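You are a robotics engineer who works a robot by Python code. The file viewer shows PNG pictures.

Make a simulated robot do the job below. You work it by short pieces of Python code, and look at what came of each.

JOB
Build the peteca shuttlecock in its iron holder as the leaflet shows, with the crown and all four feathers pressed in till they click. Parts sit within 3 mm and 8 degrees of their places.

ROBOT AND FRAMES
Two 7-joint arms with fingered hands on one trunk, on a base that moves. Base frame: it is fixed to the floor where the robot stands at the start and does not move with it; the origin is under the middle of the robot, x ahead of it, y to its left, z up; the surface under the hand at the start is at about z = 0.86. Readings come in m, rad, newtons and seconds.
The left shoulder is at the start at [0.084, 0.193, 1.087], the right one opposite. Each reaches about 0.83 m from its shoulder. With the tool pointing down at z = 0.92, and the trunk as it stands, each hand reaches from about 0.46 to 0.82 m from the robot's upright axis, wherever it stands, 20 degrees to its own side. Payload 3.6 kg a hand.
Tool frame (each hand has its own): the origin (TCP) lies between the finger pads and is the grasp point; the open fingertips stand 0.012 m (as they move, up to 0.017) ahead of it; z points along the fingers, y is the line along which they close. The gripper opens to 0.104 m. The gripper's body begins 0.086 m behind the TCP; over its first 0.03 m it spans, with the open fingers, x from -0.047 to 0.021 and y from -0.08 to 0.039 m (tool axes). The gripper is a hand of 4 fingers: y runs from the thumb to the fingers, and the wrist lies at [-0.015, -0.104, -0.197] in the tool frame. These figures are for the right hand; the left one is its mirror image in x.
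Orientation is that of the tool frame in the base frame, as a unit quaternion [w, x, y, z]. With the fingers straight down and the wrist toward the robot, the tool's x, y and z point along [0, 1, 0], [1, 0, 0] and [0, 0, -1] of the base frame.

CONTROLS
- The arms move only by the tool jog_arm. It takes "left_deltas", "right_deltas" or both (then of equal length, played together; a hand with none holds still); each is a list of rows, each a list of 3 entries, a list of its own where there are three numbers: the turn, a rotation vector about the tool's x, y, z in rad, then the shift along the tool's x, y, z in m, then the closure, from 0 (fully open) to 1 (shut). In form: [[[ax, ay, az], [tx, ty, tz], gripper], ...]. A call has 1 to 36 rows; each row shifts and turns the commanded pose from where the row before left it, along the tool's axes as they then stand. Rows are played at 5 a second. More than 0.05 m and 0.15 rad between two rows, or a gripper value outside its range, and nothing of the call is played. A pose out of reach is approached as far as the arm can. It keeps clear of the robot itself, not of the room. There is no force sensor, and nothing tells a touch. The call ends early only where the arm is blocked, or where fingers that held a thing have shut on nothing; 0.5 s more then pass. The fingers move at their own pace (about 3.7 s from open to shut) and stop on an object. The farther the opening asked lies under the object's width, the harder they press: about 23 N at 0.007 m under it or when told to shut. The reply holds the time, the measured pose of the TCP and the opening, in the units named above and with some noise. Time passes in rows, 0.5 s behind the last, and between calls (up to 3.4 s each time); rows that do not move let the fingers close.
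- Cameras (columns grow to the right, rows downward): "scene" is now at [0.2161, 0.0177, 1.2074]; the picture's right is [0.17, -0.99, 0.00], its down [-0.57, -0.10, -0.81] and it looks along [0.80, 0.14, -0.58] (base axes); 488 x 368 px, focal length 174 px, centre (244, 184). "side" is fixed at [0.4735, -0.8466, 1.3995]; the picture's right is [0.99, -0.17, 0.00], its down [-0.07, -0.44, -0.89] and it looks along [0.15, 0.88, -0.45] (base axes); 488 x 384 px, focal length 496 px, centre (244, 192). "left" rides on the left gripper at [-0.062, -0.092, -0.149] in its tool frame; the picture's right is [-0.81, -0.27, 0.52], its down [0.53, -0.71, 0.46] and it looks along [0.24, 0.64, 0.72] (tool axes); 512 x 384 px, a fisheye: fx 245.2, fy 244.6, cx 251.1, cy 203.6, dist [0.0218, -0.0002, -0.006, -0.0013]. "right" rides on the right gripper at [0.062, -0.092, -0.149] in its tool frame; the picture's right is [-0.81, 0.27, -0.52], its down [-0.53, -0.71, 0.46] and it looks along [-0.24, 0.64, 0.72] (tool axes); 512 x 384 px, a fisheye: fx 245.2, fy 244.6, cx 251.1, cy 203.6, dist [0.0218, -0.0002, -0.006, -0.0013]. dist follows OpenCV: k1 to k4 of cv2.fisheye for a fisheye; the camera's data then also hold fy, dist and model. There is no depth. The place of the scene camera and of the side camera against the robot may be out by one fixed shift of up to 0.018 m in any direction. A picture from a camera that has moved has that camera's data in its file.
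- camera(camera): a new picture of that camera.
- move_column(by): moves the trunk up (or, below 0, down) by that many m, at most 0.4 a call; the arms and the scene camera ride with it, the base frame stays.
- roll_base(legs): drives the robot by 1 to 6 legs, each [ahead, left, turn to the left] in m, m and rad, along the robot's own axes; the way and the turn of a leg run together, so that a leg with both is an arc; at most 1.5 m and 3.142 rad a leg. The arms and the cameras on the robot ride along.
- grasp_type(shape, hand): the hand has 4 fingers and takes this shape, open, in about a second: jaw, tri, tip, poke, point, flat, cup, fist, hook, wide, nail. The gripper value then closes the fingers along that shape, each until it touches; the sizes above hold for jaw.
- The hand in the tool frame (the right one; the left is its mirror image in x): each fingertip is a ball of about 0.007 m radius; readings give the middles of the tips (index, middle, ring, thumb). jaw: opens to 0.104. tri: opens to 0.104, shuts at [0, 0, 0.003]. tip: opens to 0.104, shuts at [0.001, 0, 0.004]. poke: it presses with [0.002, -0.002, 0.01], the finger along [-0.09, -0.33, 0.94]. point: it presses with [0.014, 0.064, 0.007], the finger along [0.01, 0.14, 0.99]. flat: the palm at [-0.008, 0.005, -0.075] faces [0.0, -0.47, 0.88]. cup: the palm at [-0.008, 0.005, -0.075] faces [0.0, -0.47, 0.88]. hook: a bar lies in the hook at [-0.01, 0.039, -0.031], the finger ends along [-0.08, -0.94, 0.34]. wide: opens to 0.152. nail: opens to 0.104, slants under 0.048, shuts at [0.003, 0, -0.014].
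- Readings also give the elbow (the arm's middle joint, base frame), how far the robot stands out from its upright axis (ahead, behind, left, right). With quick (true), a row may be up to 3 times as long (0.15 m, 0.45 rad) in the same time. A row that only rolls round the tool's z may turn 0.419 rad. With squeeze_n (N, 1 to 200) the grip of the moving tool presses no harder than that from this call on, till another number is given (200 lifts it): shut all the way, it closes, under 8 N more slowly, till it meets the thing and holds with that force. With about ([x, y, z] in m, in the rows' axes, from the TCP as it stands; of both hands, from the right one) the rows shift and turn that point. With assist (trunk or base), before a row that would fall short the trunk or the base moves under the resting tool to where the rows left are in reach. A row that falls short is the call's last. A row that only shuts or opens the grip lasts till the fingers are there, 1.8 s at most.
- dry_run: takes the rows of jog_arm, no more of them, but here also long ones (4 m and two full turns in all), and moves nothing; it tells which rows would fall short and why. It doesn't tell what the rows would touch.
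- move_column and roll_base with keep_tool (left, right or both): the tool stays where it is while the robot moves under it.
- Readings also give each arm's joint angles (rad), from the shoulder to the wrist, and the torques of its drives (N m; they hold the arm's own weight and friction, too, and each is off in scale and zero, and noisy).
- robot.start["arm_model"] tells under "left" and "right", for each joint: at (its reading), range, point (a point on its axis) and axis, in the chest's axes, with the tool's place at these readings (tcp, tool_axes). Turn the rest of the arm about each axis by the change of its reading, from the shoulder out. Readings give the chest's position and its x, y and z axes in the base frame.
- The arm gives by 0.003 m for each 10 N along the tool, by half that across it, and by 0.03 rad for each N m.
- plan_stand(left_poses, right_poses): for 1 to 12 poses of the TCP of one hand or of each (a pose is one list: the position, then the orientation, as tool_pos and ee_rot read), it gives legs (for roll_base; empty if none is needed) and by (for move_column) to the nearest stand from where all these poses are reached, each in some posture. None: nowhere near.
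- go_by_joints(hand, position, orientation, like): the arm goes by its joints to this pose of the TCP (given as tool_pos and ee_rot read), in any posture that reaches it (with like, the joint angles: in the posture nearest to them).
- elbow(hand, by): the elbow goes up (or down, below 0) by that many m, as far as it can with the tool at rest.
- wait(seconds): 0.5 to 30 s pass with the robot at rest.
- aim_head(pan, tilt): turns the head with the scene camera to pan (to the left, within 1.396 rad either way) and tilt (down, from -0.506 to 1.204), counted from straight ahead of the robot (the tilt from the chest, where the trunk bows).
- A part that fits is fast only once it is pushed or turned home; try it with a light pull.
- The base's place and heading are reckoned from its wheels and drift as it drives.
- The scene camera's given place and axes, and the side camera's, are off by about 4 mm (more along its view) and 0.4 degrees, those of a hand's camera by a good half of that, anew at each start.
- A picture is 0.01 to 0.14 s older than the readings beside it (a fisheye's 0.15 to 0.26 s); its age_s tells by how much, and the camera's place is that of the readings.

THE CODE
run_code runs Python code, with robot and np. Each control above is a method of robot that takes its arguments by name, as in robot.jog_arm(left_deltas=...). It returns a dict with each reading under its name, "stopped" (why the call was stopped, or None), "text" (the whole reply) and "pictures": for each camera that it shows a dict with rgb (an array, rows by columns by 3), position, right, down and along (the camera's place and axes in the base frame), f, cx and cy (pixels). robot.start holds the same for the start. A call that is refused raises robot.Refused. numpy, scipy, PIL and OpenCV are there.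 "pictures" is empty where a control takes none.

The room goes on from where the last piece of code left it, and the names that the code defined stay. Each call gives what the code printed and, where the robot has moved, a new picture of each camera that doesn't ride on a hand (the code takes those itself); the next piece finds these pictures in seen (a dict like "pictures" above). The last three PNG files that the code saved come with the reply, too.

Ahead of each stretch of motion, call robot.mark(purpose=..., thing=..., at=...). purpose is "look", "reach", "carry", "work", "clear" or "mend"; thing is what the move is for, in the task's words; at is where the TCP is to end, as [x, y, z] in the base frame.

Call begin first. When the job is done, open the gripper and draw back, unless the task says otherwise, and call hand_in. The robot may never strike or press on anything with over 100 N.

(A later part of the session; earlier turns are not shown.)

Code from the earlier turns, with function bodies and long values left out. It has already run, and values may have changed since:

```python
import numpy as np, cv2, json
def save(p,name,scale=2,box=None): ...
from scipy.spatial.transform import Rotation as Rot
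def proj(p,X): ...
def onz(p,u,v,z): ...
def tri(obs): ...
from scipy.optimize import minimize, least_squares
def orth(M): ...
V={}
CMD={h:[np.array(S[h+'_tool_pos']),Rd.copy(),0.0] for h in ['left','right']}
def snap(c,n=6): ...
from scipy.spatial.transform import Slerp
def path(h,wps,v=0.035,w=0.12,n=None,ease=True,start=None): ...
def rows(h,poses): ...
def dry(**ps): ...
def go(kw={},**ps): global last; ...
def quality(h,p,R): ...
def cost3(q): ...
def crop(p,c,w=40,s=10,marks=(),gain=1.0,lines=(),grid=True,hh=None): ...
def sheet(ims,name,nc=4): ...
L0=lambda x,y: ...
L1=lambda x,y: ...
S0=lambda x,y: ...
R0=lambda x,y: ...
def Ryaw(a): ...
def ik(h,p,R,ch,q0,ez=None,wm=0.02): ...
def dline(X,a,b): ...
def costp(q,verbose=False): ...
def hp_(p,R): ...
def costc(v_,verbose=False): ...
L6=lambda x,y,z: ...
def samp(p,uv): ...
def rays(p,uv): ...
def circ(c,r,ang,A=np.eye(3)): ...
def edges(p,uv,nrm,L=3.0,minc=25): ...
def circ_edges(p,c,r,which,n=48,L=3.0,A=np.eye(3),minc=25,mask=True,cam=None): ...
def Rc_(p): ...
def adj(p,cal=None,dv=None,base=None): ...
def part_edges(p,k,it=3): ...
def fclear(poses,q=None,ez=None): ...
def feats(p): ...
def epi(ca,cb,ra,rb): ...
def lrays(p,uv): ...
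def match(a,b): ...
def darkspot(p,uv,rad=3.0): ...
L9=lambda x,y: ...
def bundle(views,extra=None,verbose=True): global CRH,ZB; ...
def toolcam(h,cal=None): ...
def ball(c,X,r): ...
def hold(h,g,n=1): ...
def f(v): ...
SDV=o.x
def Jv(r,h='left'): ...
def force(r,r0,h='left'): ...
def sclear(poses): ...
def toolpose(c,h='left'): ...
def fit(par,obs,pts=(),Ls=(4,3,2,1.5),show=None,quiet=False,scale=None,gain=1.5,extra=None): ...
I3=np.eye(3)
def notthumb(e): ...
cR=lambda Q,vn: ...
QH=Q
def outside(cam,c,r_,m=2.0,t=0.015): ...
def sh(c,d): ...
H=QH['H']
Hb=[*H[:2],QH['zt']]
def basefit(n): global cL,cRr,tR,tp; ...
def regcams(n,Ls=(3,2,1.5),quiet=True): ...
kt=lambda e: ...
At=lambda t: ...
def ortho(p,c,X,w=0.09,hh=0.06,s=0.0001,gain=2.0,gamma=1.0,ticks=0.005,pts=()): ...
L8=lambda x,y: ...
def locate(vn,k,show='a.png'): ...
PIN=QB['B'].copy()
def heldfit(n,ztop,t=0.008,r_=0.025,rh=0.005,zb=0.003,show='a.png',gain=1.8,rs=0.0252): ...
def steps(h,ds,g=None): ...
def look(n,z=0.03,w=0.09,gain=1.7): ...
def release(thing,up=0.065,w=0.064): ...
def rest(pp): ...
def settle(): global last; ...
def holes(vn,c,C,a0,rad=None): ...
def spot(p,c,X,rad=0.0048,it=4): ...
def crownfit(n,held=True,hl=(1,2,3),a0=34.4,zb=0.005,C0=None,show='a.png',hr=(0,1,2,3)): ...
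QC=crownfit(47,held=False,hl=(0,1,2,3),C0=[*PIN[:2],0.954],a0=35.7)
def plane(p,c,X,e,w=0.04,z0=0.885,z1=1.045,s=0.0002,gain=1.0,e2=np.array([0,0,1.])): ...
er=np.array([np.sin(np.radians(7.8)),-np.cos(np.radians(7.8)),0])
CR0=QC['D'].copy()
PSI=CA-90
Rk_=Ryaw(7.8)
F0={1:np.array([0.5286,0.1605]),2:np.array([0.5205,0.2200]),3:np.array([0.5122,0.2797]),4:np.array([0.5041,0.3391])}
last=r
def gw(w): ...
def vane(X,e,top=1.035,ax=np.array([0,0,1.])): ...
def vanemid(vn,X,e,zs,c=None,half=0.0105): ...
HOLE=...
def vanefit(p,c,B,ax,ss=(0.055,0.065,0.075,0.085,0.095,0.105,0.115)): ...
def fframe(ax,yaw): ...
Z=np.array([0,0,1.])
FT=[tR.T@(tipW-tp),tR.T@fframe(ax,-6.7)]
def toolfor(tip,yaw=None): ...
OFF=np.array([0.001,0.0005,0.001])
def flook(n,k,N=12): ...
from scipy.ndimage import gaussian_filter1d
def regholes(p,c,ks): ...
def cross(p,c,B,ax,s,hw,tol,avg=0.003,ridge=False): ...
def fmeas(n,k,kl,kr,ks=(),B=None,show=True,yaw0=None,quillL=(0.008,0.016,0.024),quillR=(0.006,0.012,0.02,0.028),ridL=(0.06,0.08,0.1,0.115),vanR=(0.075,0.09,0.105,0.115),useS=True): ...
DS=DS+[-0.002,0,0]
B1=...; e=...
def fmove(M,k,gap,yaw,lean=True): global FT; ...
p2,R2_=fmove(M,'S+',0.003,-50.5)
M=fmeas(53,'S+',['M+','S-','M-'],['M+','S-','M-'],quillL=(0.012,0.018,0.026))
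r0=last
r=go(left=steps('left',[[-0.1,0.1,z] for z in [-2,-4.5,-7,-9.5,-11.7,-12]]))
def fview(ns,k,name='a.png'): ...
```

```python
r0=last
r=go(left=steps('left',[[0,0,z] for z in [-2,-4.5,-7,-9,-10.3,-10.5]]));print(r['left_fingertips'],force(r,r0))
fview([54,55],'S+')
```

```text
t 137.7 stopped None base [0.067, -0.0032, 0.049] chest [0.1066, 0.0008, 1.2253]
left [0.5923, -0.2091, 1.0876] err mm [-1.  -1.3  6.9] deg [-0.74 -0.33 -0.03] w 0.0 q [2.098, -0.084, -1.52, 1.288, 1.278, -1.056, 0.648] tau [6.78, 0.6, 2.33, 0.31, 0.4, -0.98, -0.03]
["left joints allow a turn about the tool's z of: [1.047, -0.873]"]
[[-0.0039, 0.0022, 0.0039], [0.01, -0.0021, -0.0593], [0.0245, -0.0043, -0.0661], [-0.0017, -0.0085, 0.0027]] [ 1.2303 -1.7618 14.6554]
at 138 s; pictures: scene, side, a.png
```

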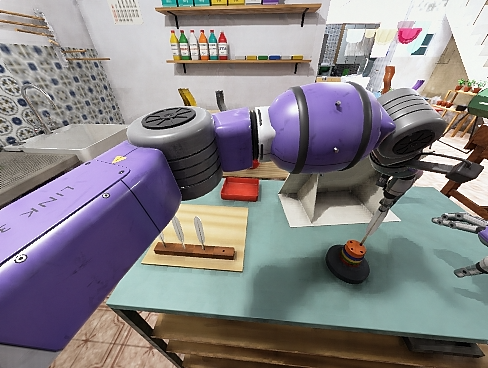

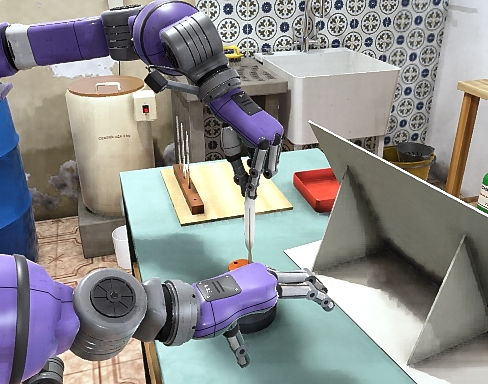

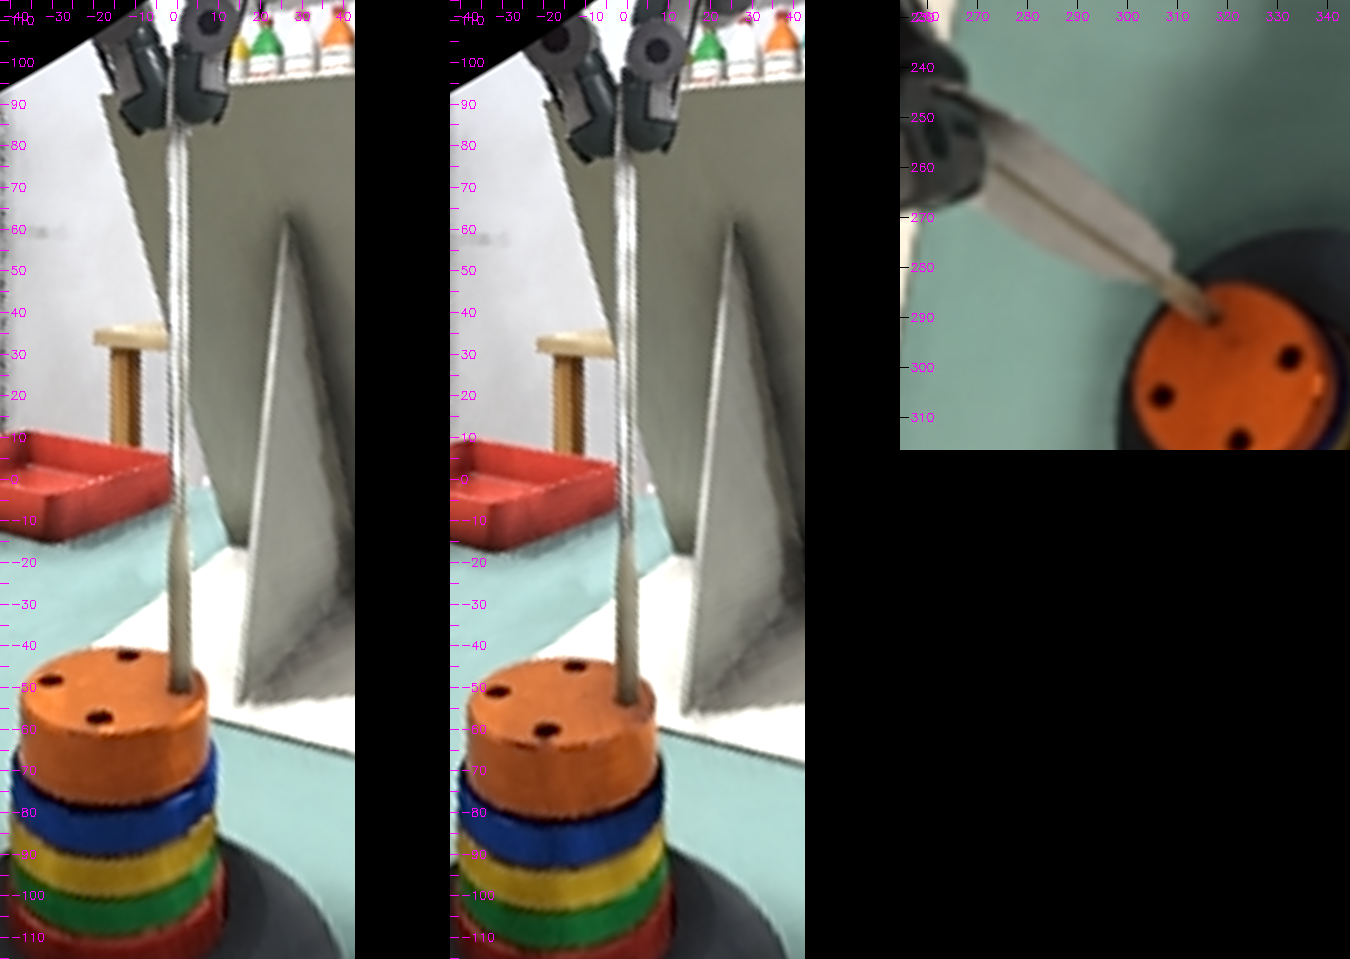

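```python
r=go(left=steps('left',[[0,0,z] for z in [3,6,8.5,9.8,10,10.02]]));print(r['left_fingertips'],force(r,r0))
for c in ['left','right','side']: V[c+'56']=snap(c,10)
def regholder(vn):
    c=sh(adj(V[vn]),[0.0003,0.0008,0])
    Q=fit(dict(d=(np.zeros(3),0.002)),[(vn,lambda Q:(sh(c,Q['d']),Hb,QH['R'],I3),'near',{}),(vn,lambda Q:(sh(c,Q['d']),H,QH['r']-0.0003,I3),'near',dict(minc=5))],Ls=(3.5,2,1.5),quiet=True)
    return sh(c,Q['d'])
def stackview(ns,name='a.png'):
    ims=[]
    for m in ns:
        im=ortho(V['right%d'%m],regholder('right%d'%m),PIN+[0,0,0.035],0.07,0.14,0.00015,gain=1.6,gamma=0.8)
        for v in range(0,im.shape[0],67): im[v,::6]=(255,255,255)
        ims.append(im)
    sheet(ims,name)
stackview([54,55,56])
```

```text
t 139.0 stopped None base [0.067, -0.0032, 0.049] chest [0.1082, 0.0023, 1.2269]
left [0.5931, -0.2072, 1.0897] err mm [-0.2  0.6 -1. ] deg [-0.06 -0.17 -0.02] w 0.0 q [2.105, -0.087, -1.515, 1.279, 1.286, -1.072, 0.639] tau [11.26, 0.57, 10.63, -1.09, -0.43, 0.79, 0.12]
["left joints allow a turn about the tool's z of: [1.047, -0.873]"]
[[-0.0039, 0.0022, 0.0039], [0.01, -0.0021, -0.0593], [0.0245, -0.0043, -0.0661], [-0.0017, -0.0085, 0.0027]] [-0.0065  0.2137 -0.086 ]
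at 139 s; pictures: scene, side, a.png
```

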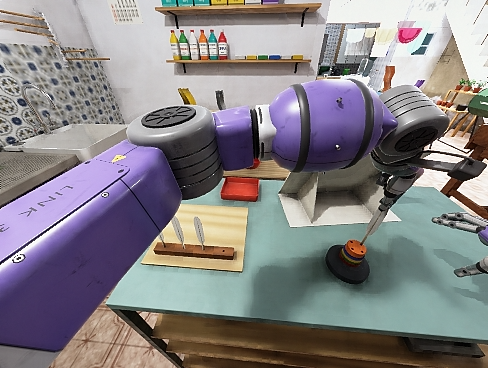

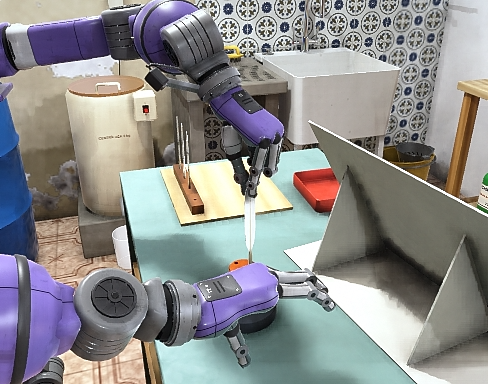

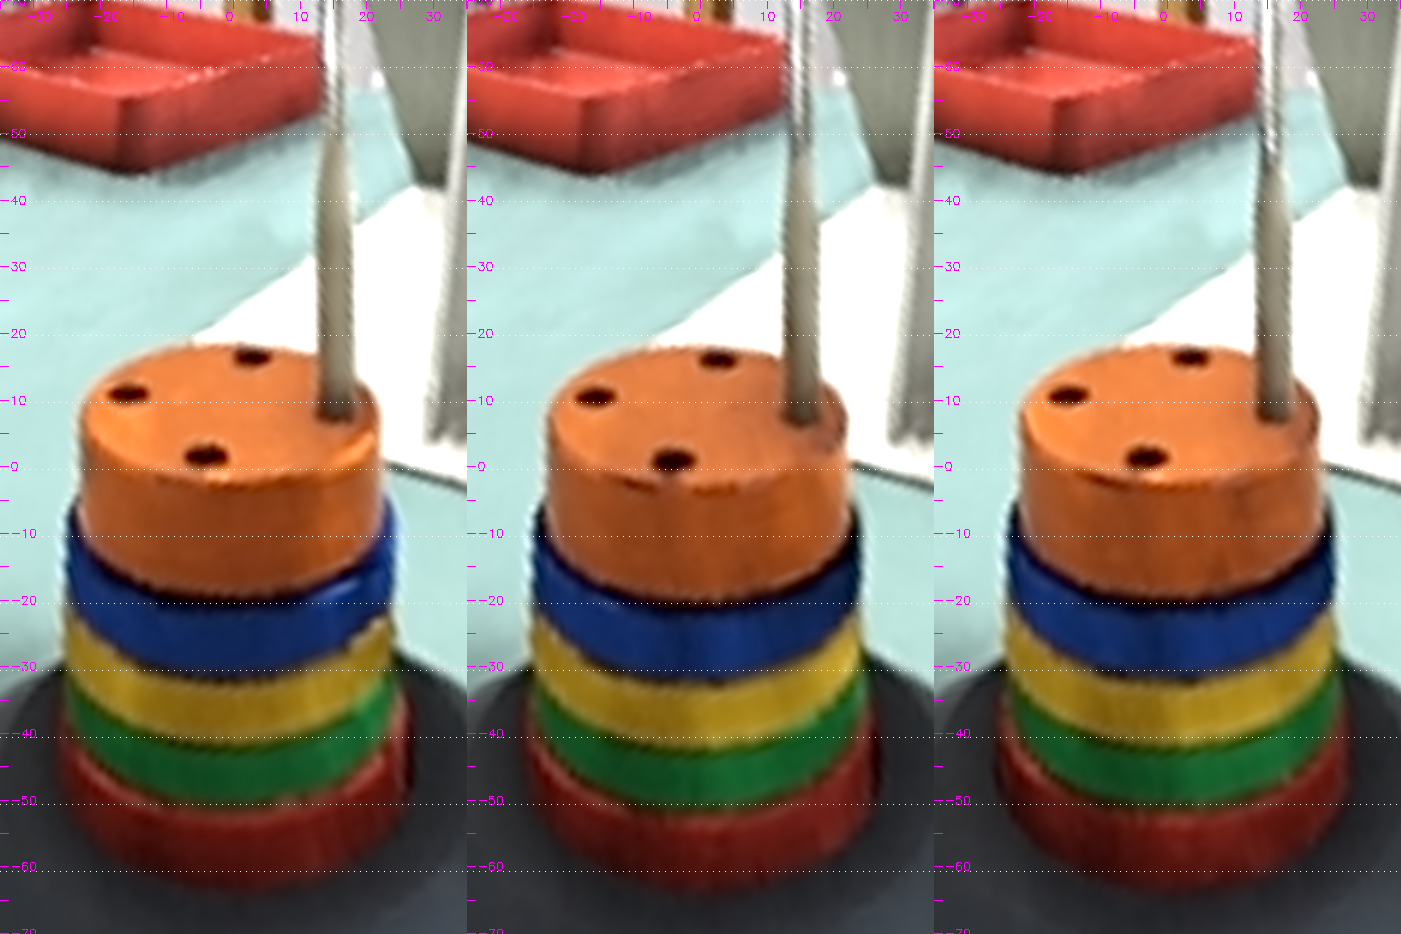

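```python
r=go(left=steps('left',[[0,0,z] for z in [1.3,2.5,2.78,2.8]]));print(r['left_fingertips'],force(r,r0))
for c in ['left','right','side']: V[c+'57']=snap(c,10)
def stackview(ns,name='a.png'):
    ims=[]
    for m in ns:
        im=ortho(V['right%d'%m],regholder('right%d'%m),PIN+[0,0,0.085],0.07,0.24,0.0002,gain=1.6,gamma=0.8)
        for v in range(0,im.shape[0],50): im[v,::6]=(255,255,255)
        ims.append(im)
    sheet(ims,name)
stackview([54,55,56,57])
```

```text
t 140.1 stopped None base [0.067, -0.0032, 0.049] chest [0.1082, 0.0023, 1.227]
left [0.5918, -0.2081, 1.0933] err mm [-1.5 -0.3 -0.2] deg [-0.06 -0.17 -0.02] w 0.0 q [2.108, -0.089, -1.51, 1.278, 1.29, -1.075, 0.635] tau [11.31, 0.72, 10.44, -0.83, -0.43, 0.76, 0.09]
["left joints allow a turn about the tool's z of: [1.047, -0.873]"]
[[-0.0039, 0.0022, 0.0039], [0.01, -0.0021, -0.0593], [0.0245, -0.0043, -0.0661], [-0.0017, -0.0085, 0.0027]] [ 0.1327  0.0131 -0.0327]
at 140 s; pictures: scene, side, a.png
```

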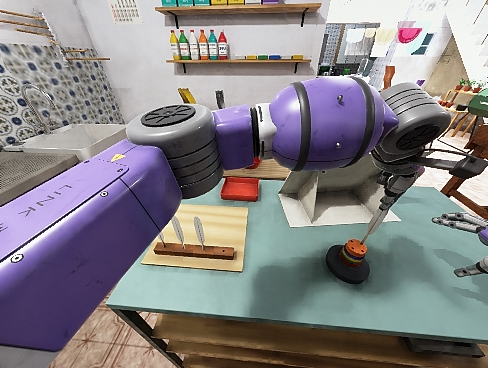

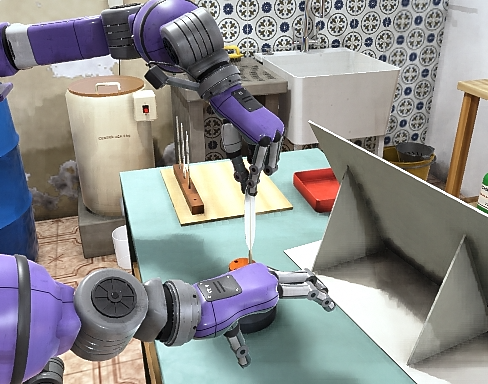

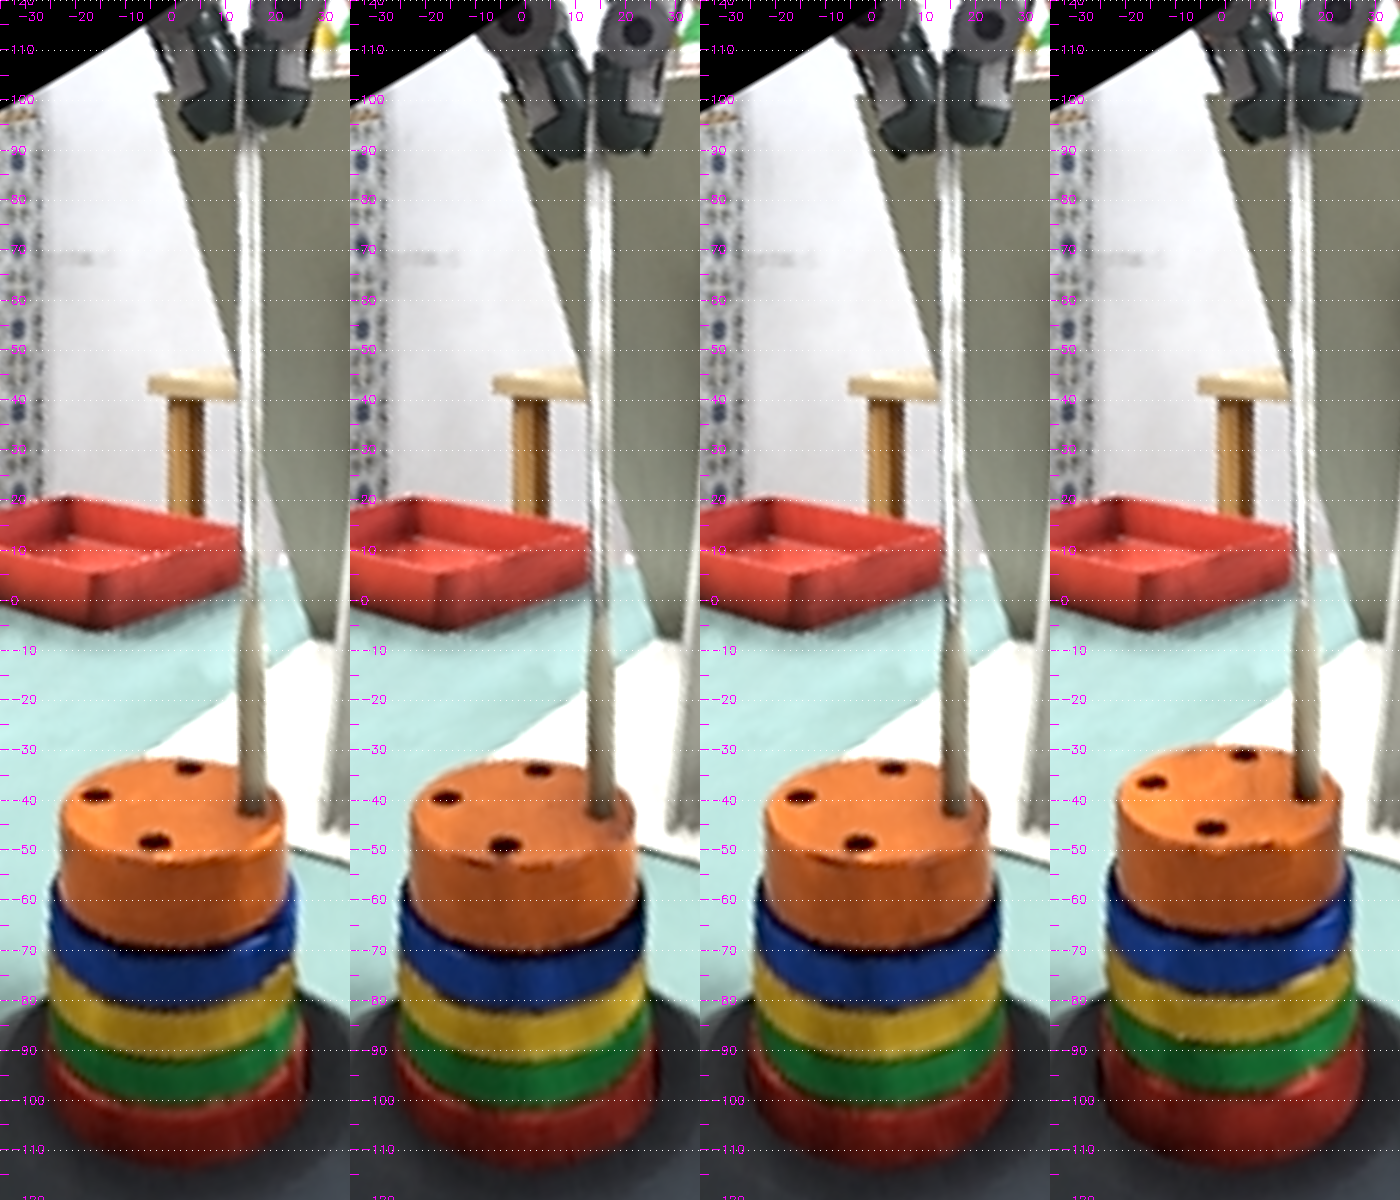

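```python
r=go(left=steps('left',[[0,0,z] for z in [-1.5,-3.5,-4.6]]));print(force(r,r0))
def frelease(thing,w=0.014,up=0.035):
    p1,R,_=CMD['left'];robot.mark(purpose='clear',thing=thing,at=[float(x) for x in p1+[0,0,up]])
    go(left=hold('left',gw(w),1));print(last['left_fingertips'])
    return go(left=steps('left',[[0,0,z*up*1000] for z in [0.1,0.33,0.62,0.87,0.99,1]]))
frelease('first feather',w=0.016)
for c in ['left','right','side']: V[c+'58']=snap(c,12)
sheet([ortho(V['right%d'%m],regholder('right%d'%m),PIN+[0,0,0.095],0.07,0.26,0.00028,gain=1.6,gamma=0.8) for m in (54,58)]+[crop(V['left58'],(310,285),90,7,gain=1.3)],'a.png')
```

```text
t 141.2 stopped None base [0.067, -0.0032, 0.049] chest [0.1081, 0.0023, 1.227]
left [0.5934, -0.2077, 1.0895] err mm [0.1 0.1 0.6] deg [-0.1  -0.07 -0.02] w 0.0 q [2.101, -0.089, -1.513, 1.278, 1.285, -1.07, 0.637] tau [10.92, 1.05, 8.95, -0.36, -0.38, 0.26, 0.1]
["left joints allow a turn about the tool's z of: [1.047, -0.873]"]
[ 0.6814 -1.4776  1.8546]
t 142.9 stopped None base [0.067, -0.0032, 0.049] chest [0.1082, 0.0023, 1.227]
left [0.593, -0.2069, 1.0889] err mm [-0.3  0.9  0. ] deg [ 0.   -0.02  0.08] w 0.0177 q [2.1, -0.087, -1.515, 1.279, 1.283, -1.07, 0.637] tau [11.4, 0.94, 10.47, -0.85, -0.39, 0.74, 0.08]
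["left joints allow a turn about the tool's z of: [1.047, -0.873]"]
[[-0.0013, 0.0153, 0.0043], [0.0095, -0.0031, -0.0488], [0.0247, -0.0076, -0.0561], [0.0004, -0.0155, 0.0032]]
t 144.3 stopped None base [0.067, -0.0032, 0.049] chest [0.1086, 0.0006, 1.2273]
left [0.5943, -0.2081, 1.1239] err mm [ 1.  -0.3  0. ] deg [-0.21 -0.11 -0.02] w 0.0174 q [2.159, -0.098, -1.48, 1.243, 1.347, -1.108, 0.6] tau [11.34, 1.09, 9.91, -1.18, -0.32, 0.69, 0.01]
["left joints allow a turn about the tool's z of: [1.047, -0.873]"]
at 144 s; pictures: scene, side, a.png
```

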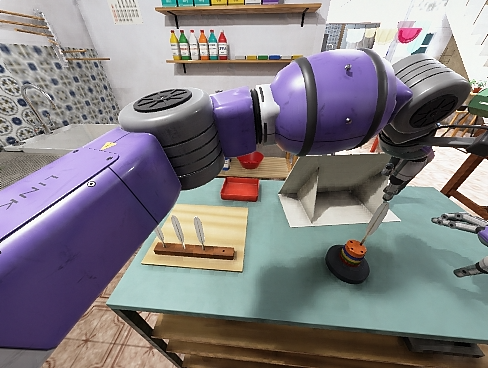

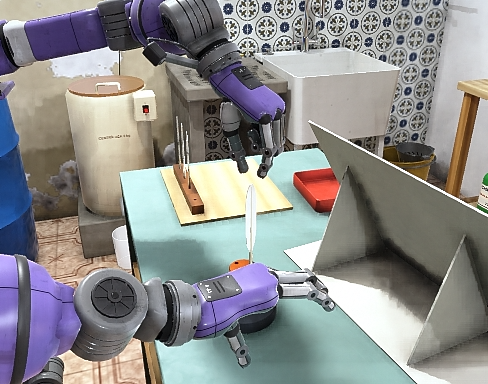

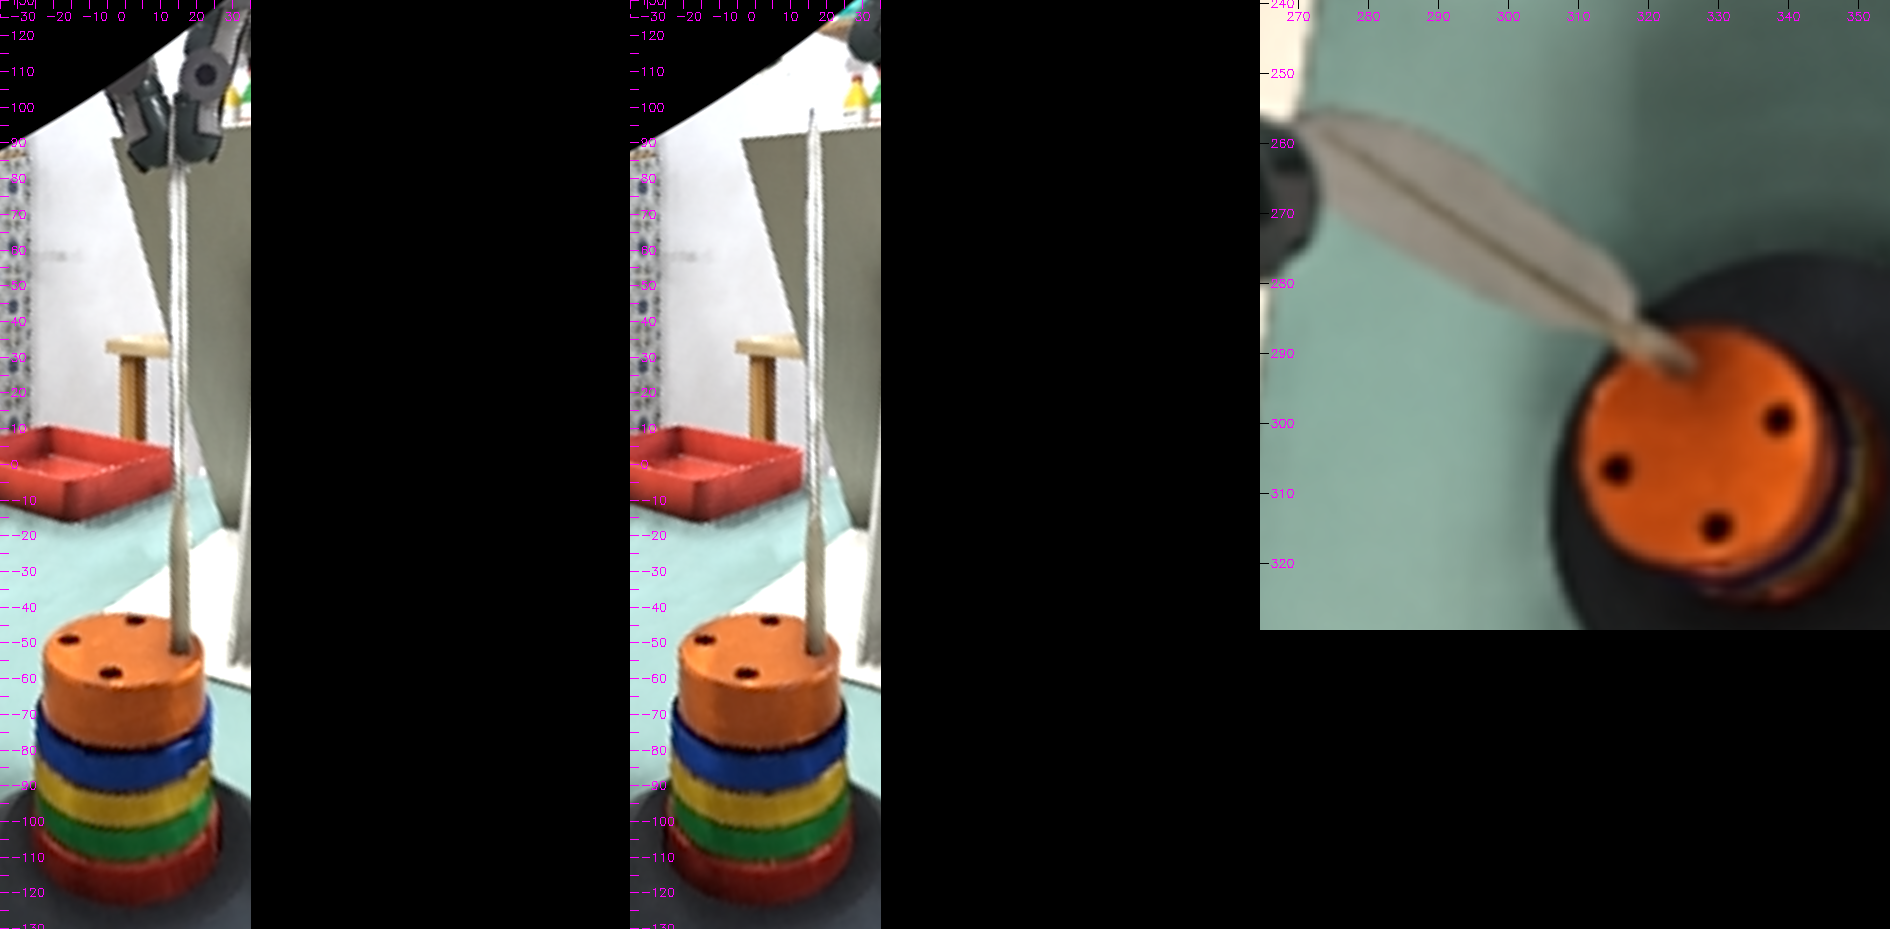

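```python
ANG={'M+':0,'S-':90,'M-':180,'S+':270}
def crownyaw(n,ks):
    pl=V['left%d'%n];cL,dl,_=regholes(pl,sh(adj(pl),-OFF),ks);pr_=V['right%d'%n];cr,dr,_=regholes(pr_,sh(adj(pr_),QC['dr']),ks)
    for p,c in [(pl,cL),(pr_,cr)]:
        X=np.array([onz(c,*spot(p,c,HOLE[k],rad=0.0052),CR0[2]) for k in ks]);Y=np.array([HOLE[k] for k in ks]);X=X-X.mean(0);Y=Y-Y.mean(0)
        print('turn',np.degrees(np.arctan2(np.sum(Y[:,0]*X[:,1]-Y[:,1]*X[:,0]),np.sum(X*Y))))
crownyaw(52,list(HOLE));crownyaw(58,['M+','S-','M-'])
def tofeather(i,dy,n,thing):
    tg=np.array([F0[i][0]+0.0012-0.136*dy,F0[i][1]+0.0003+dy]);p1,R1,_=CMD['left'];sl=Slerp([0,1],Rot.from_matrix([R1,Rk_]))
    robot.mark(purpose='reach',thing=thing,at=[*map(float,tg),1.022])
    pp=rest(path('left',[([0.575,-0.13,1.145],sl(0.15).as_matrix(),gw(0.024)),([0.535,tg[1]-0.13,1.115],sl(0.75).as_matrix()),([tg[0]+0.002,tg[1]-0.015,1.08],Rk_),([*tg,1.053],Rk_)],v=0.038))
    sclear(pp);t=dry(left=pp+[[np.array([*tg,1.02]),Rk_,gw(0.024)]])['text'];assert 'every row' in t
    r=go(left=pp);print(r['left_fingertips'],r['left_elbow'])
    for c in ['left','side']: V[c+str(n)]=snap(c,10)
    c=adj(V['left%d'%n]);tp=toolpose(c)[0];print(tp)
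    print('vane middle to the right of the tool (z, edges, width, ridge)\n',vanemid('left%d'%n,tp-[0.001,0,0],er,[1.005,0.99,0.97,0.95]))
    sheet([crop(V['left%d'%n],(290,270),120,5,lines=[proj(c,vane(tp[:2]-[0.001,0],er))]),crop(V['side%d'%n],proj(adj(V['side%d'%n],dv=SDV),tp),60,10)],'a.png')
tofeather(2,0.002,59,'second feather')
```

```text
turn 0.4107516462296864
turn 0.20867965997065277
turn 0.1950440812791444
turn -0.08265267442283888
stand clearance [121, 119, 117, 113, 109, 107, 119, 135, 151, 174, 202, 234, 262, 275, 279, 280, 280]
every row is in reach
left fingertips at the last pose, as now bent (base frame): [[0.536, 0.223, 1.015], [0.516, 0.231, 1.066], [0.511, 0.246, 1.074], [0.505, 0.22, 1.016]]
t 148.2 stopped None base [0.067, -0.0032, 0.049] chest [0.1089, 0.0006, 1.2269]
left [0.5216, 0.2212, 1.0527] err mm [ 0.2 -1.1 -0.3] deg [-0.06 -0.25 -0.1 ] w 0.0237 q [2.133, 1.122, -1.627, 2.293, 1.052, -1.393, 1.306] tau [8.12, -0.4, 9.97, -0.66, -0.69, 0.22, 0.07]
["left joints allow a turn about the tool's z of: [4.014, -2.094]"]
[[-0.0004, 0.0179, 0.004], [0.0082, -0.0038, -0.0468], [0.0253, -0.0072, -0.0557], [0.0001, -0.02, 0.0031]] [0.2656, 0.4691, 1.2374]
[0.5214 0.2224 1.0518]
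vane middle to the right of the tool (z, edges, width, ridge)
 [[ 1.005  1.3   22.     2.   ]
 [ 0.99   1.45  20.5    2.   ]
 [ 0.97   1.65  20.5    2.2  ]
 [ 0.95   1.35  20.1    2.3  ]]
at 148 s; pictures: scene, side, a.png
```

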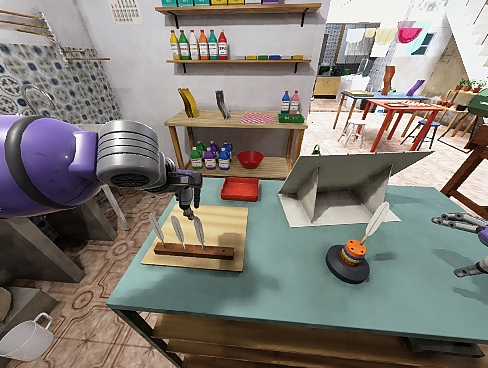

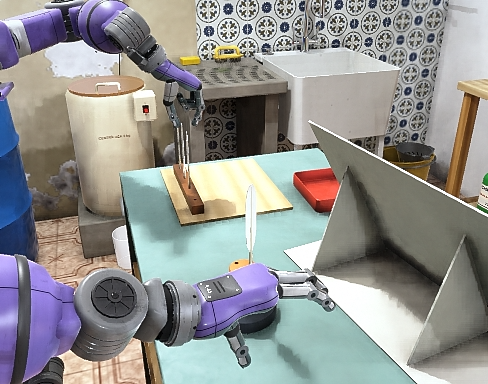

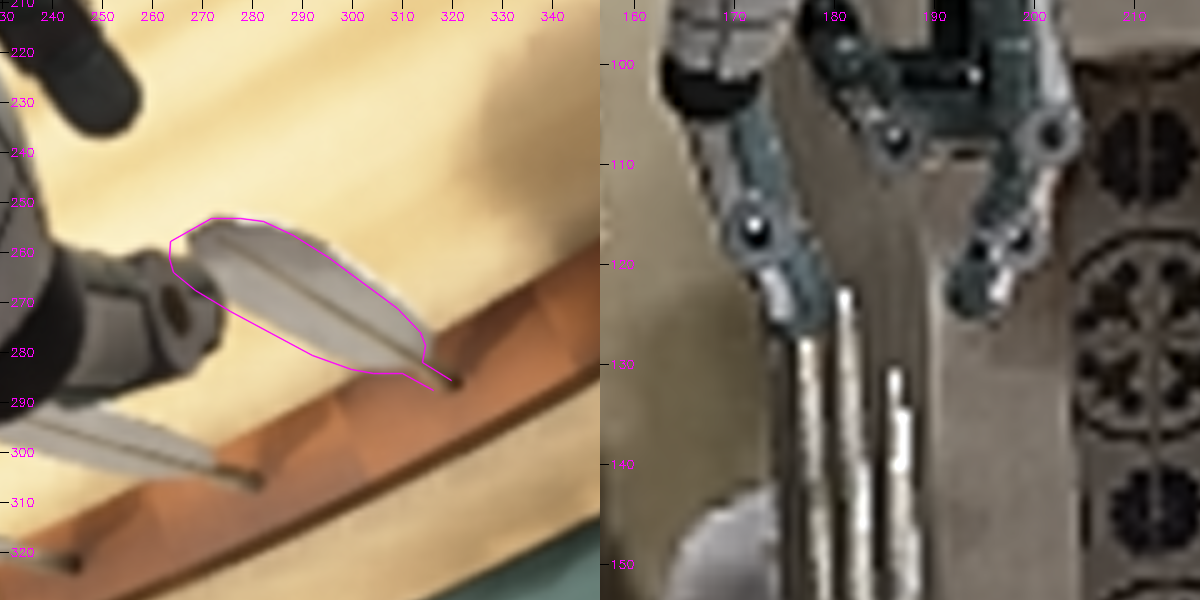

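```python
def pickfeather(n,k,thing,d=(0,0)):
    r0=last;p1=CMD['left'][0]
    go(left=path('left',[([p1[0]+d[0],p1[1]+d[1],1.0215],Rk_,gw(0.02))],v=0.016))
    r=go(kw=dict(squeeze_n=12),left=hold('left',1.0,1));print(r['left_fingertips'],force(r,r0))
    robot.mark(purpose='carry',thing=thing,at=[float(HOLE[k][0]),float(HOLE[k][1]),1.088])
    r=go(left=steps('left',[[0,0,z] for z in [3,9,17,28,40,47,49.6,50]]));print(r['left_fingertips'],force(r,r0))
    for c in ['left','side']: V[c+str(n)]=snap(c,10)
    u=proj(adj(V['side%d'%n],dv=SDV),CMD['left'][0]-[0,0,0.15])
    sheet([crop(V['left%d'%n],(295,270),70,9),crop(V['side%d'%n],u,40,14)],'a.png')
pickfeather(60,'M+','second feather')
```

```text
t 149.4 stopped None base [0.067, -0.0032, 0.049] chest [0.1086, 0.0006, 1.2274]
left [0.5214, 0.2226, 1.0206] err mm [-0.   0.3 -0.9] deg [-0.06 -0.25 -0.1 ] w 0.0212 q [2.087, 1.124, -1.696, 2.299, 0.955, -1.337, 1.349] tau [7.8, -0.02, 9.71, 0.01, -0.72, 0.27, 0.14]
["left joints allow a turn about the tool's z of: [4.014, -1.745]"]
t 150.7 stopped None base [0.067, -0.0032, 0.049] chest [0.1086, 0.0006, 1.2274]
left [0.5214, 0.2228, 1.0207] err mm [-0.   0.5 -0.8] deg [-0.06 -0.25 -0.1 ] w 0.0 q [2.087, 1.124, -1.696, 2.299, 0.956, -1.339, 1.349] tau [7.4, -0.66, 9.46, -0.24, -0.91, 0.34, 0.11]
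["left joints allow a turn about the tool's z of: [4.014, -1.745]"]
[[-0.0017, 0.0056, 0.0041], [0.0089, -0.0037, -0.0493], [0.0247, -0.0076, -0.0572], [0.0004, -0.0067, 0.0033]] [-1.6491  0.5038  1.7035]
t 152.4 stopped None base [0.067, -0.0032, 0.049] chest [0.1087, 0.0005, 1.2274]
left [0.5218, 0.2229, 1.071] err mm [ 0.4  0.6 -0.5] deg [-0.06 -0.25 -0.1 ] w 0.0 q [2.175, 1.119, -1.606, 2.283, 1.107, -1.417, 1.285] tau [8.04, -0.19, 10.05, -1.49, -0.69, 0.3, 0.08]
["left joints allow a turn about the tool's z of: [3.84, -1.92]"]
[[-0.0049, -0.0033, 0.0008], [0.0087, -0.0031, -0.0583], [0.0252, -0.0045, -0.0652], [0.0076, 0.0009, -0.0009]] [-1.0155  0.0382  0.7766]
at 152 s; pictures: scene, side, a.png
```

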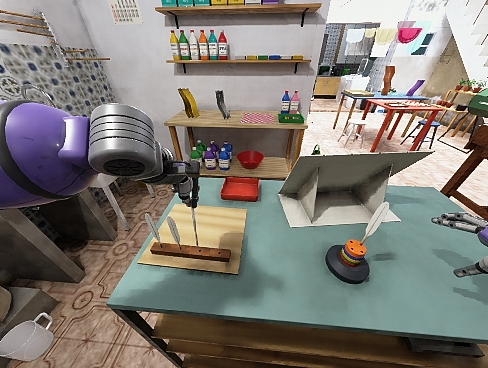

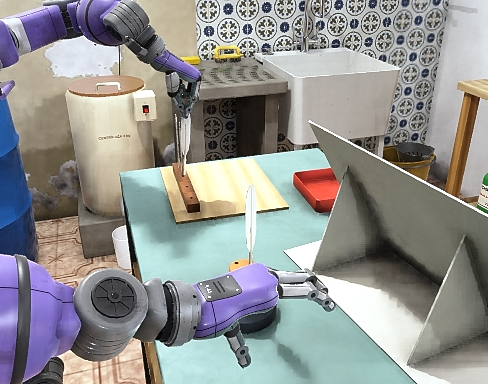

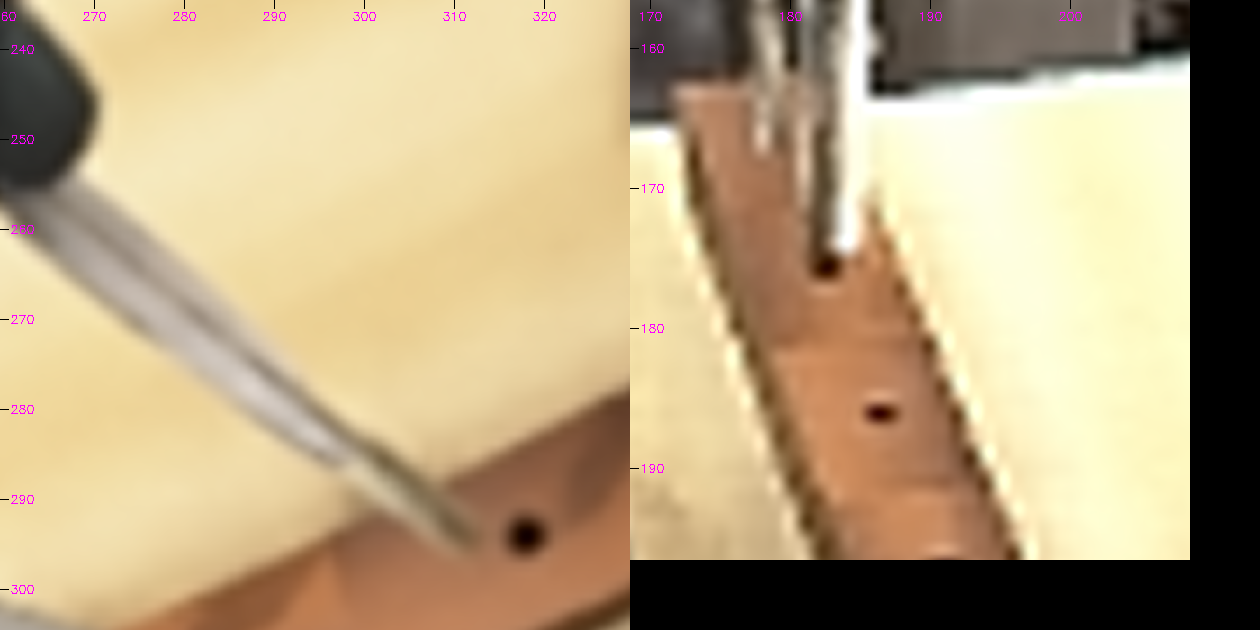

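```python
V['scene60']=snap('scene',8)
save(V['left60'],'a.png',2.5)
sheet([crop(V['side59'],(225,150),150,5,hh=170),crop(V['side60'],(225,150),150,5,hh=170)],'b.png')
```

```text
at 152 s; pictures: a.png, b.png
```

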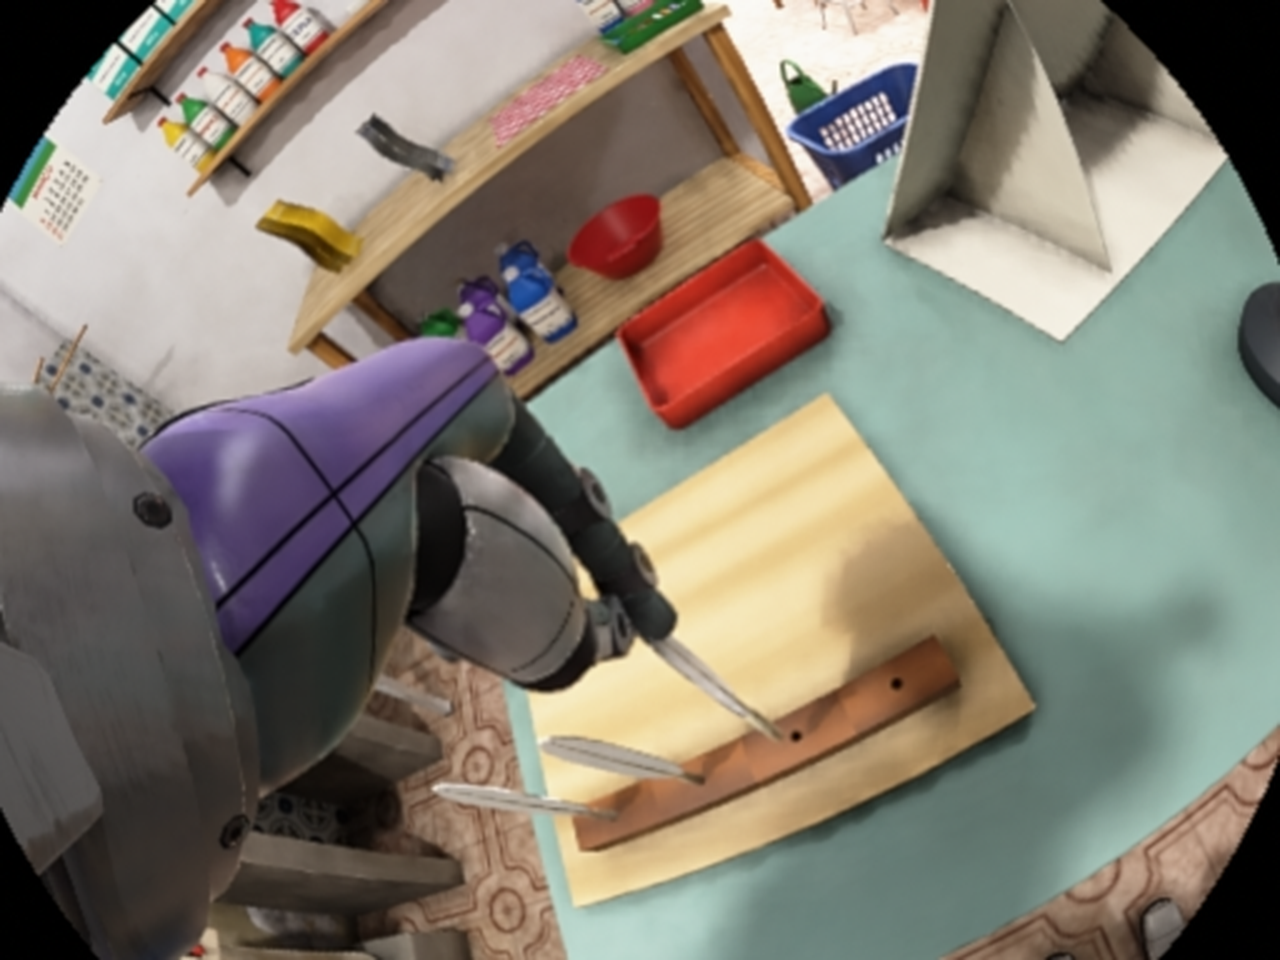

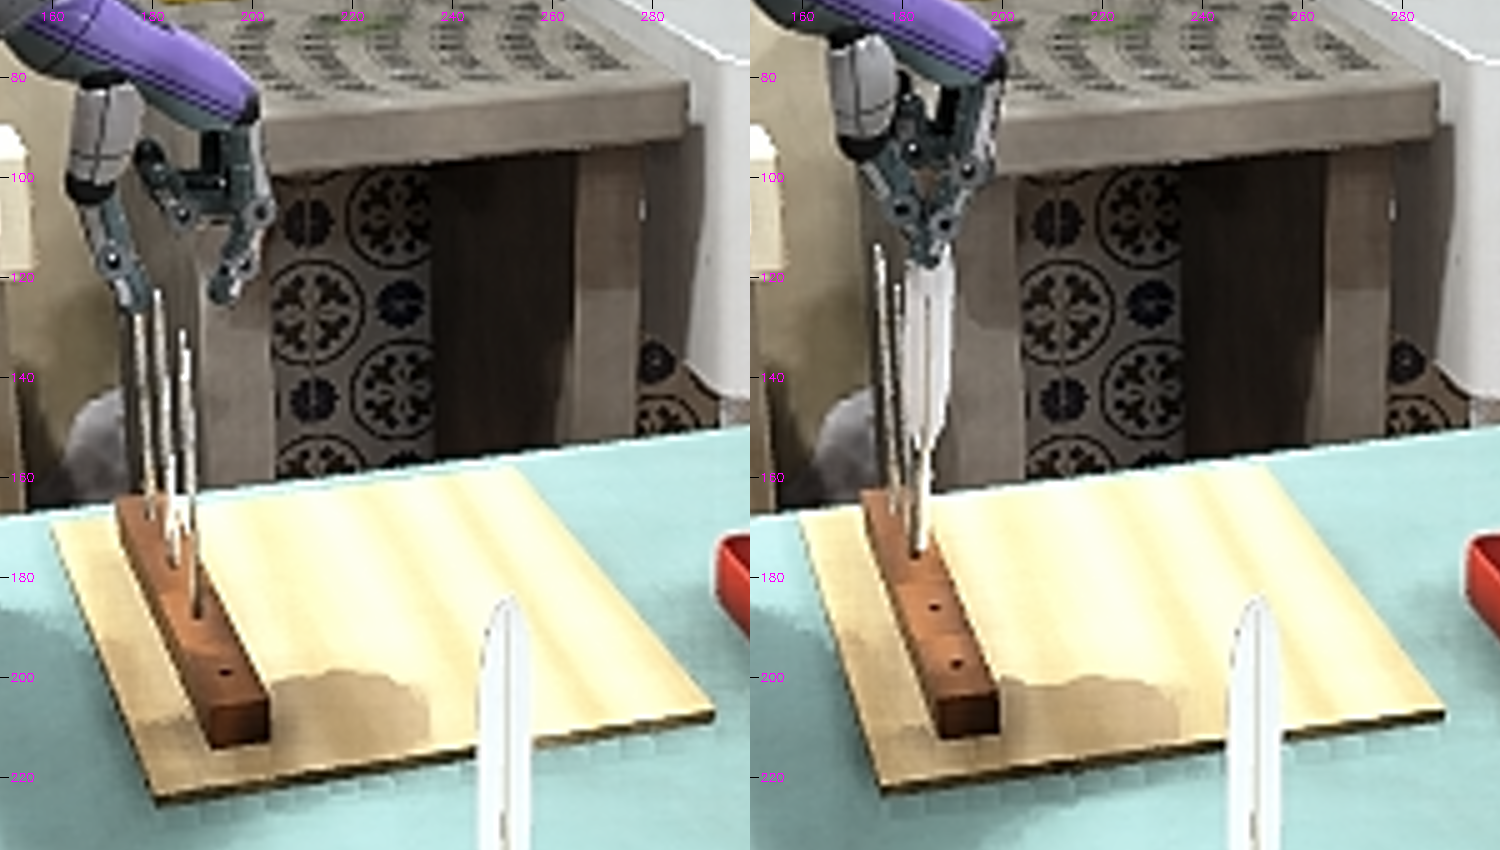

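```python
def rackmeas(n,hl,hs,tl,ts,grip=(0.0013,-0.001,0)):
    pl,ps_=V['left%d'%n],V['side%d'%n];cL=adj(pl);tp,tR=toolpose(cL);cs=adj(ps_,dv=SDV)
    Hk=onz(cL,*darkspot(pl,hl,4),0.896);du=proj(cs,Hk)-darkspot(ps_,hs,2.5)
    cs=dict(cs);cs['cx']=cs['cx']-du[0];cs['cy']=cs['cy']-du[1]
    B,e=tri([(cL,*tl),(cs,*ts)]);print('hole',Hk,du,'tip',B,e,'in tool',tR.T@(B-tp))
    ax=tp+tR@np.array(grip)-B;ax/=np.linalg.norm(ax)
    return dict(B=B,ax=ax,tp=tp,tR=tR,cL=cL,cs=cs,Hk=Hk,pl=pl,ps=ps_)
M=rackmeas(60,(318,294),(186.5,186),(311.5,294.8),(183.9,174.2))
def refine(M,sv=(),hwS=0.0105,sq=(0.006,0.014,0.022,0.03),lq=(0.008,0.016,0.024,0.032),lr=(0.06,0.08,0.1,0.115)):
    B,ax=M['B'],M['ax']
    for tol in (0.0024,0.0018):
        O=[('Lq',s)+cross(M['pl'],M['cL'],B,ax,s,0.0026,tol) for s in lq]+[('Lr',s)+cross(M['pl'],M['cL'],B,ax,s,0,tol*1.3,ridge=True) for s in lr]
        O+=[('Sq',s)+cross(M['ps'],M['cs'],B,ax,s,0.0026,tol) for s in sq]+[('Sv',s)+cross(M['ps'],M['cs'],B,ax,s,hwS,tol) for s in sv]
        def f(v):
            b_=np.r_[v[:2],B[2]];a_=np.r_[v[2:],1];a_/=np.linalg.norm(a_);return np.r_[[(b_+a_*o[1]-o[2])@o[3]/0.0004 for o in O],(v[2:]-M['ax'][:2])/0.012]
        o=least_squares(f,np.r_[B[:2],ax[:2]/ax[2]],loss='cauchy',x_scale=[.001,.001,.01,.01]);B=np.r_[o.x[:2],B[2]];ax=np.r_[o.x[2:],1];ax/=np.linalg.norm(ax)
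    print(' '.join('%s:%.1f'%(x[0],x[5]*1000) for x in O));M=dict(M,B=B,ax=ax)
    print('tip-hole',(B-M['Hk'])*1000,'lean',np.degrees(ax[:2]),'in tool',M['tR'].T@(B-M['tp'])*1000);return M
M=refine(M,sv=(0.08,0.1,0.115),lr=())
print(*vanefit(M['pl'],M['cL'],M['B'],M['ax']));print(*vanefit(M['ps'],M['cs'],M['B'],M['ax']))
H1=onz(M['cL'],*darkspot(M['pl'],(896/2.5-.5,683/2.5-.5),4),0.896);d=M['Hk']-H1;print(H1,np.linalg.norm(d),np.degrees(np.arctan2(d[1],d[0]))-90)
```

```text
hole [0.5154 0.2293 0.896 ] [ 0.5674 -0.2124] tip [0.5103 0.2303 0.9266] [0.0005, 0.0005] in tool [ 0.0101 -0.0101  0.1446]
Lq:0.2 Lq:1.5 Lq:-0.1 Lq:-0.2 Sq:1.7 Sq:-0.0 Sq:-0.0 Sq:1.3 Sv:-0.0 Sv:-0.8 Sv:0.2
tip-hole [-5.3467  0.8249 30.6499] lean [ 3.8076 -2.4584] in tool [  9.9307 -10.3269 144.5993]
[[ 55.    -3.8    5.2    0.7    9.     1.  ]
 [ 65.    -4.2    4.8    0.3    9.     1.  ]
 [ 75.    -4.5    4.6    0.05   9.1    1.  ]
 [ 85.    -4.2    4.6    0.2    8.8    1.  ]
 [ 95.    -3.9    4.6    0.35   8.5    1.  ]
 [105.    -7.     4.2   -1.4   11.2   -3.4 ]
 [115.    -6.9    4.2   -1.35  11.1   -3.3 ]] 34.92367701630177
[[ 55.    -4.1    5.2    0.55   9.3   -0.5 ]
 [ 65.   -13.2    9.3   -1.95  22.5    1.5 ]
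 [ 75.   -11.1    9.2   -0.95  20.3    1.2 ]
 [ 85.   -11.3   11.1   -0.1   22.4    1.  ]
 [ 95.   -15.4   10.8   -2.3   26.2    0.7 ]
 [105.   -14.    10.5   -1.75  24.5    0.4 ]
 [115.   -14.2   10.2   -2.    24.4    0.2 ]] 86.1261610223452
[0.5221 0.1689 0.896 ] 0.060726829851936746 6.290678399449433
at 152 s; pictures: none, as the robot has not moved
```

```python
def upright(M,target):
    rv=np.cross(M['ax'],Z);dR=Rot.from_rotvec(rv).as_matrix();tp2=np.array(target)+dR@(M['tp']-M['B'])
    return CMD['left'][0]+tp2-M['tp'],orth(dR@CMD['left'][1])
p2,R2_=upright(M,M['Hk']+[0,0,0.005]);print((p2-CMD['left'][0])*1000);Bt=M['tR'].T@(M['B']-M['tp']);M60=M
robot.mark(purpose='mend',thing='second feather',at=[float(p2[0]),float(p2[1]),1.022])
r=go(left=rest(path('left',[(p2,R2_)],n=4)));print(r['left_fingertips'])
for c in ['left','side']: V[c+'61']=snap(c,12)
cL=adj(V['left61']);tp,tR=toolpose(cL);B=tp+tR@Bt;print((B-M['Hk'])*1000)
sheet([crop(V['left61'],(307,287),36,18,marks=proj(cL,np.array([B,B+[0,0,0.01],B+[0,0,0.02],M['Hk']]))),crop(V['side61'],(186,178),36,18,marks=proj(M['cs'],np.array([B,B+[0,0,0.01],B+[0,0,0.02],M['Hk']])))],'a.png')
print(onz(cL,*darkspot(V['left61'],proj(cL,H1),4),0.896)-H1)
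```

```text
[ -4.2932   5.3991 -25.0283]
t 153.7 stopped None base [0.067, -0.0032, 0.049] chest [0.1086, 0.0007, 1.2274]
left [0.5158, 0.2275, 1.0467] err mm [-1.3 -0.2  0.2] deg [-0.22  0.21 -0.02] w 0.0 q [2.094, 1.203, -1.63, 2.353, 0.97, -1.321, 1.342] tau [7.39, 0.02, 9.84, -0.71, -0.74, 0.35, 0.09]
["left joints allow a turn about the tool's z of: [4.014, -1.745]"]
[[-0.0049, -0.0033, 0.0008], [0.0087, -0.0031, -0.0583], [0.0252, -0.0045, -0.0652], [0.0076, 0.0009, -0.0009]]
[-2.755   0.5087  5.2323]
[-0.003   0.0015  0.    ]
at 154 s; pictures: scene, side, a.png
```

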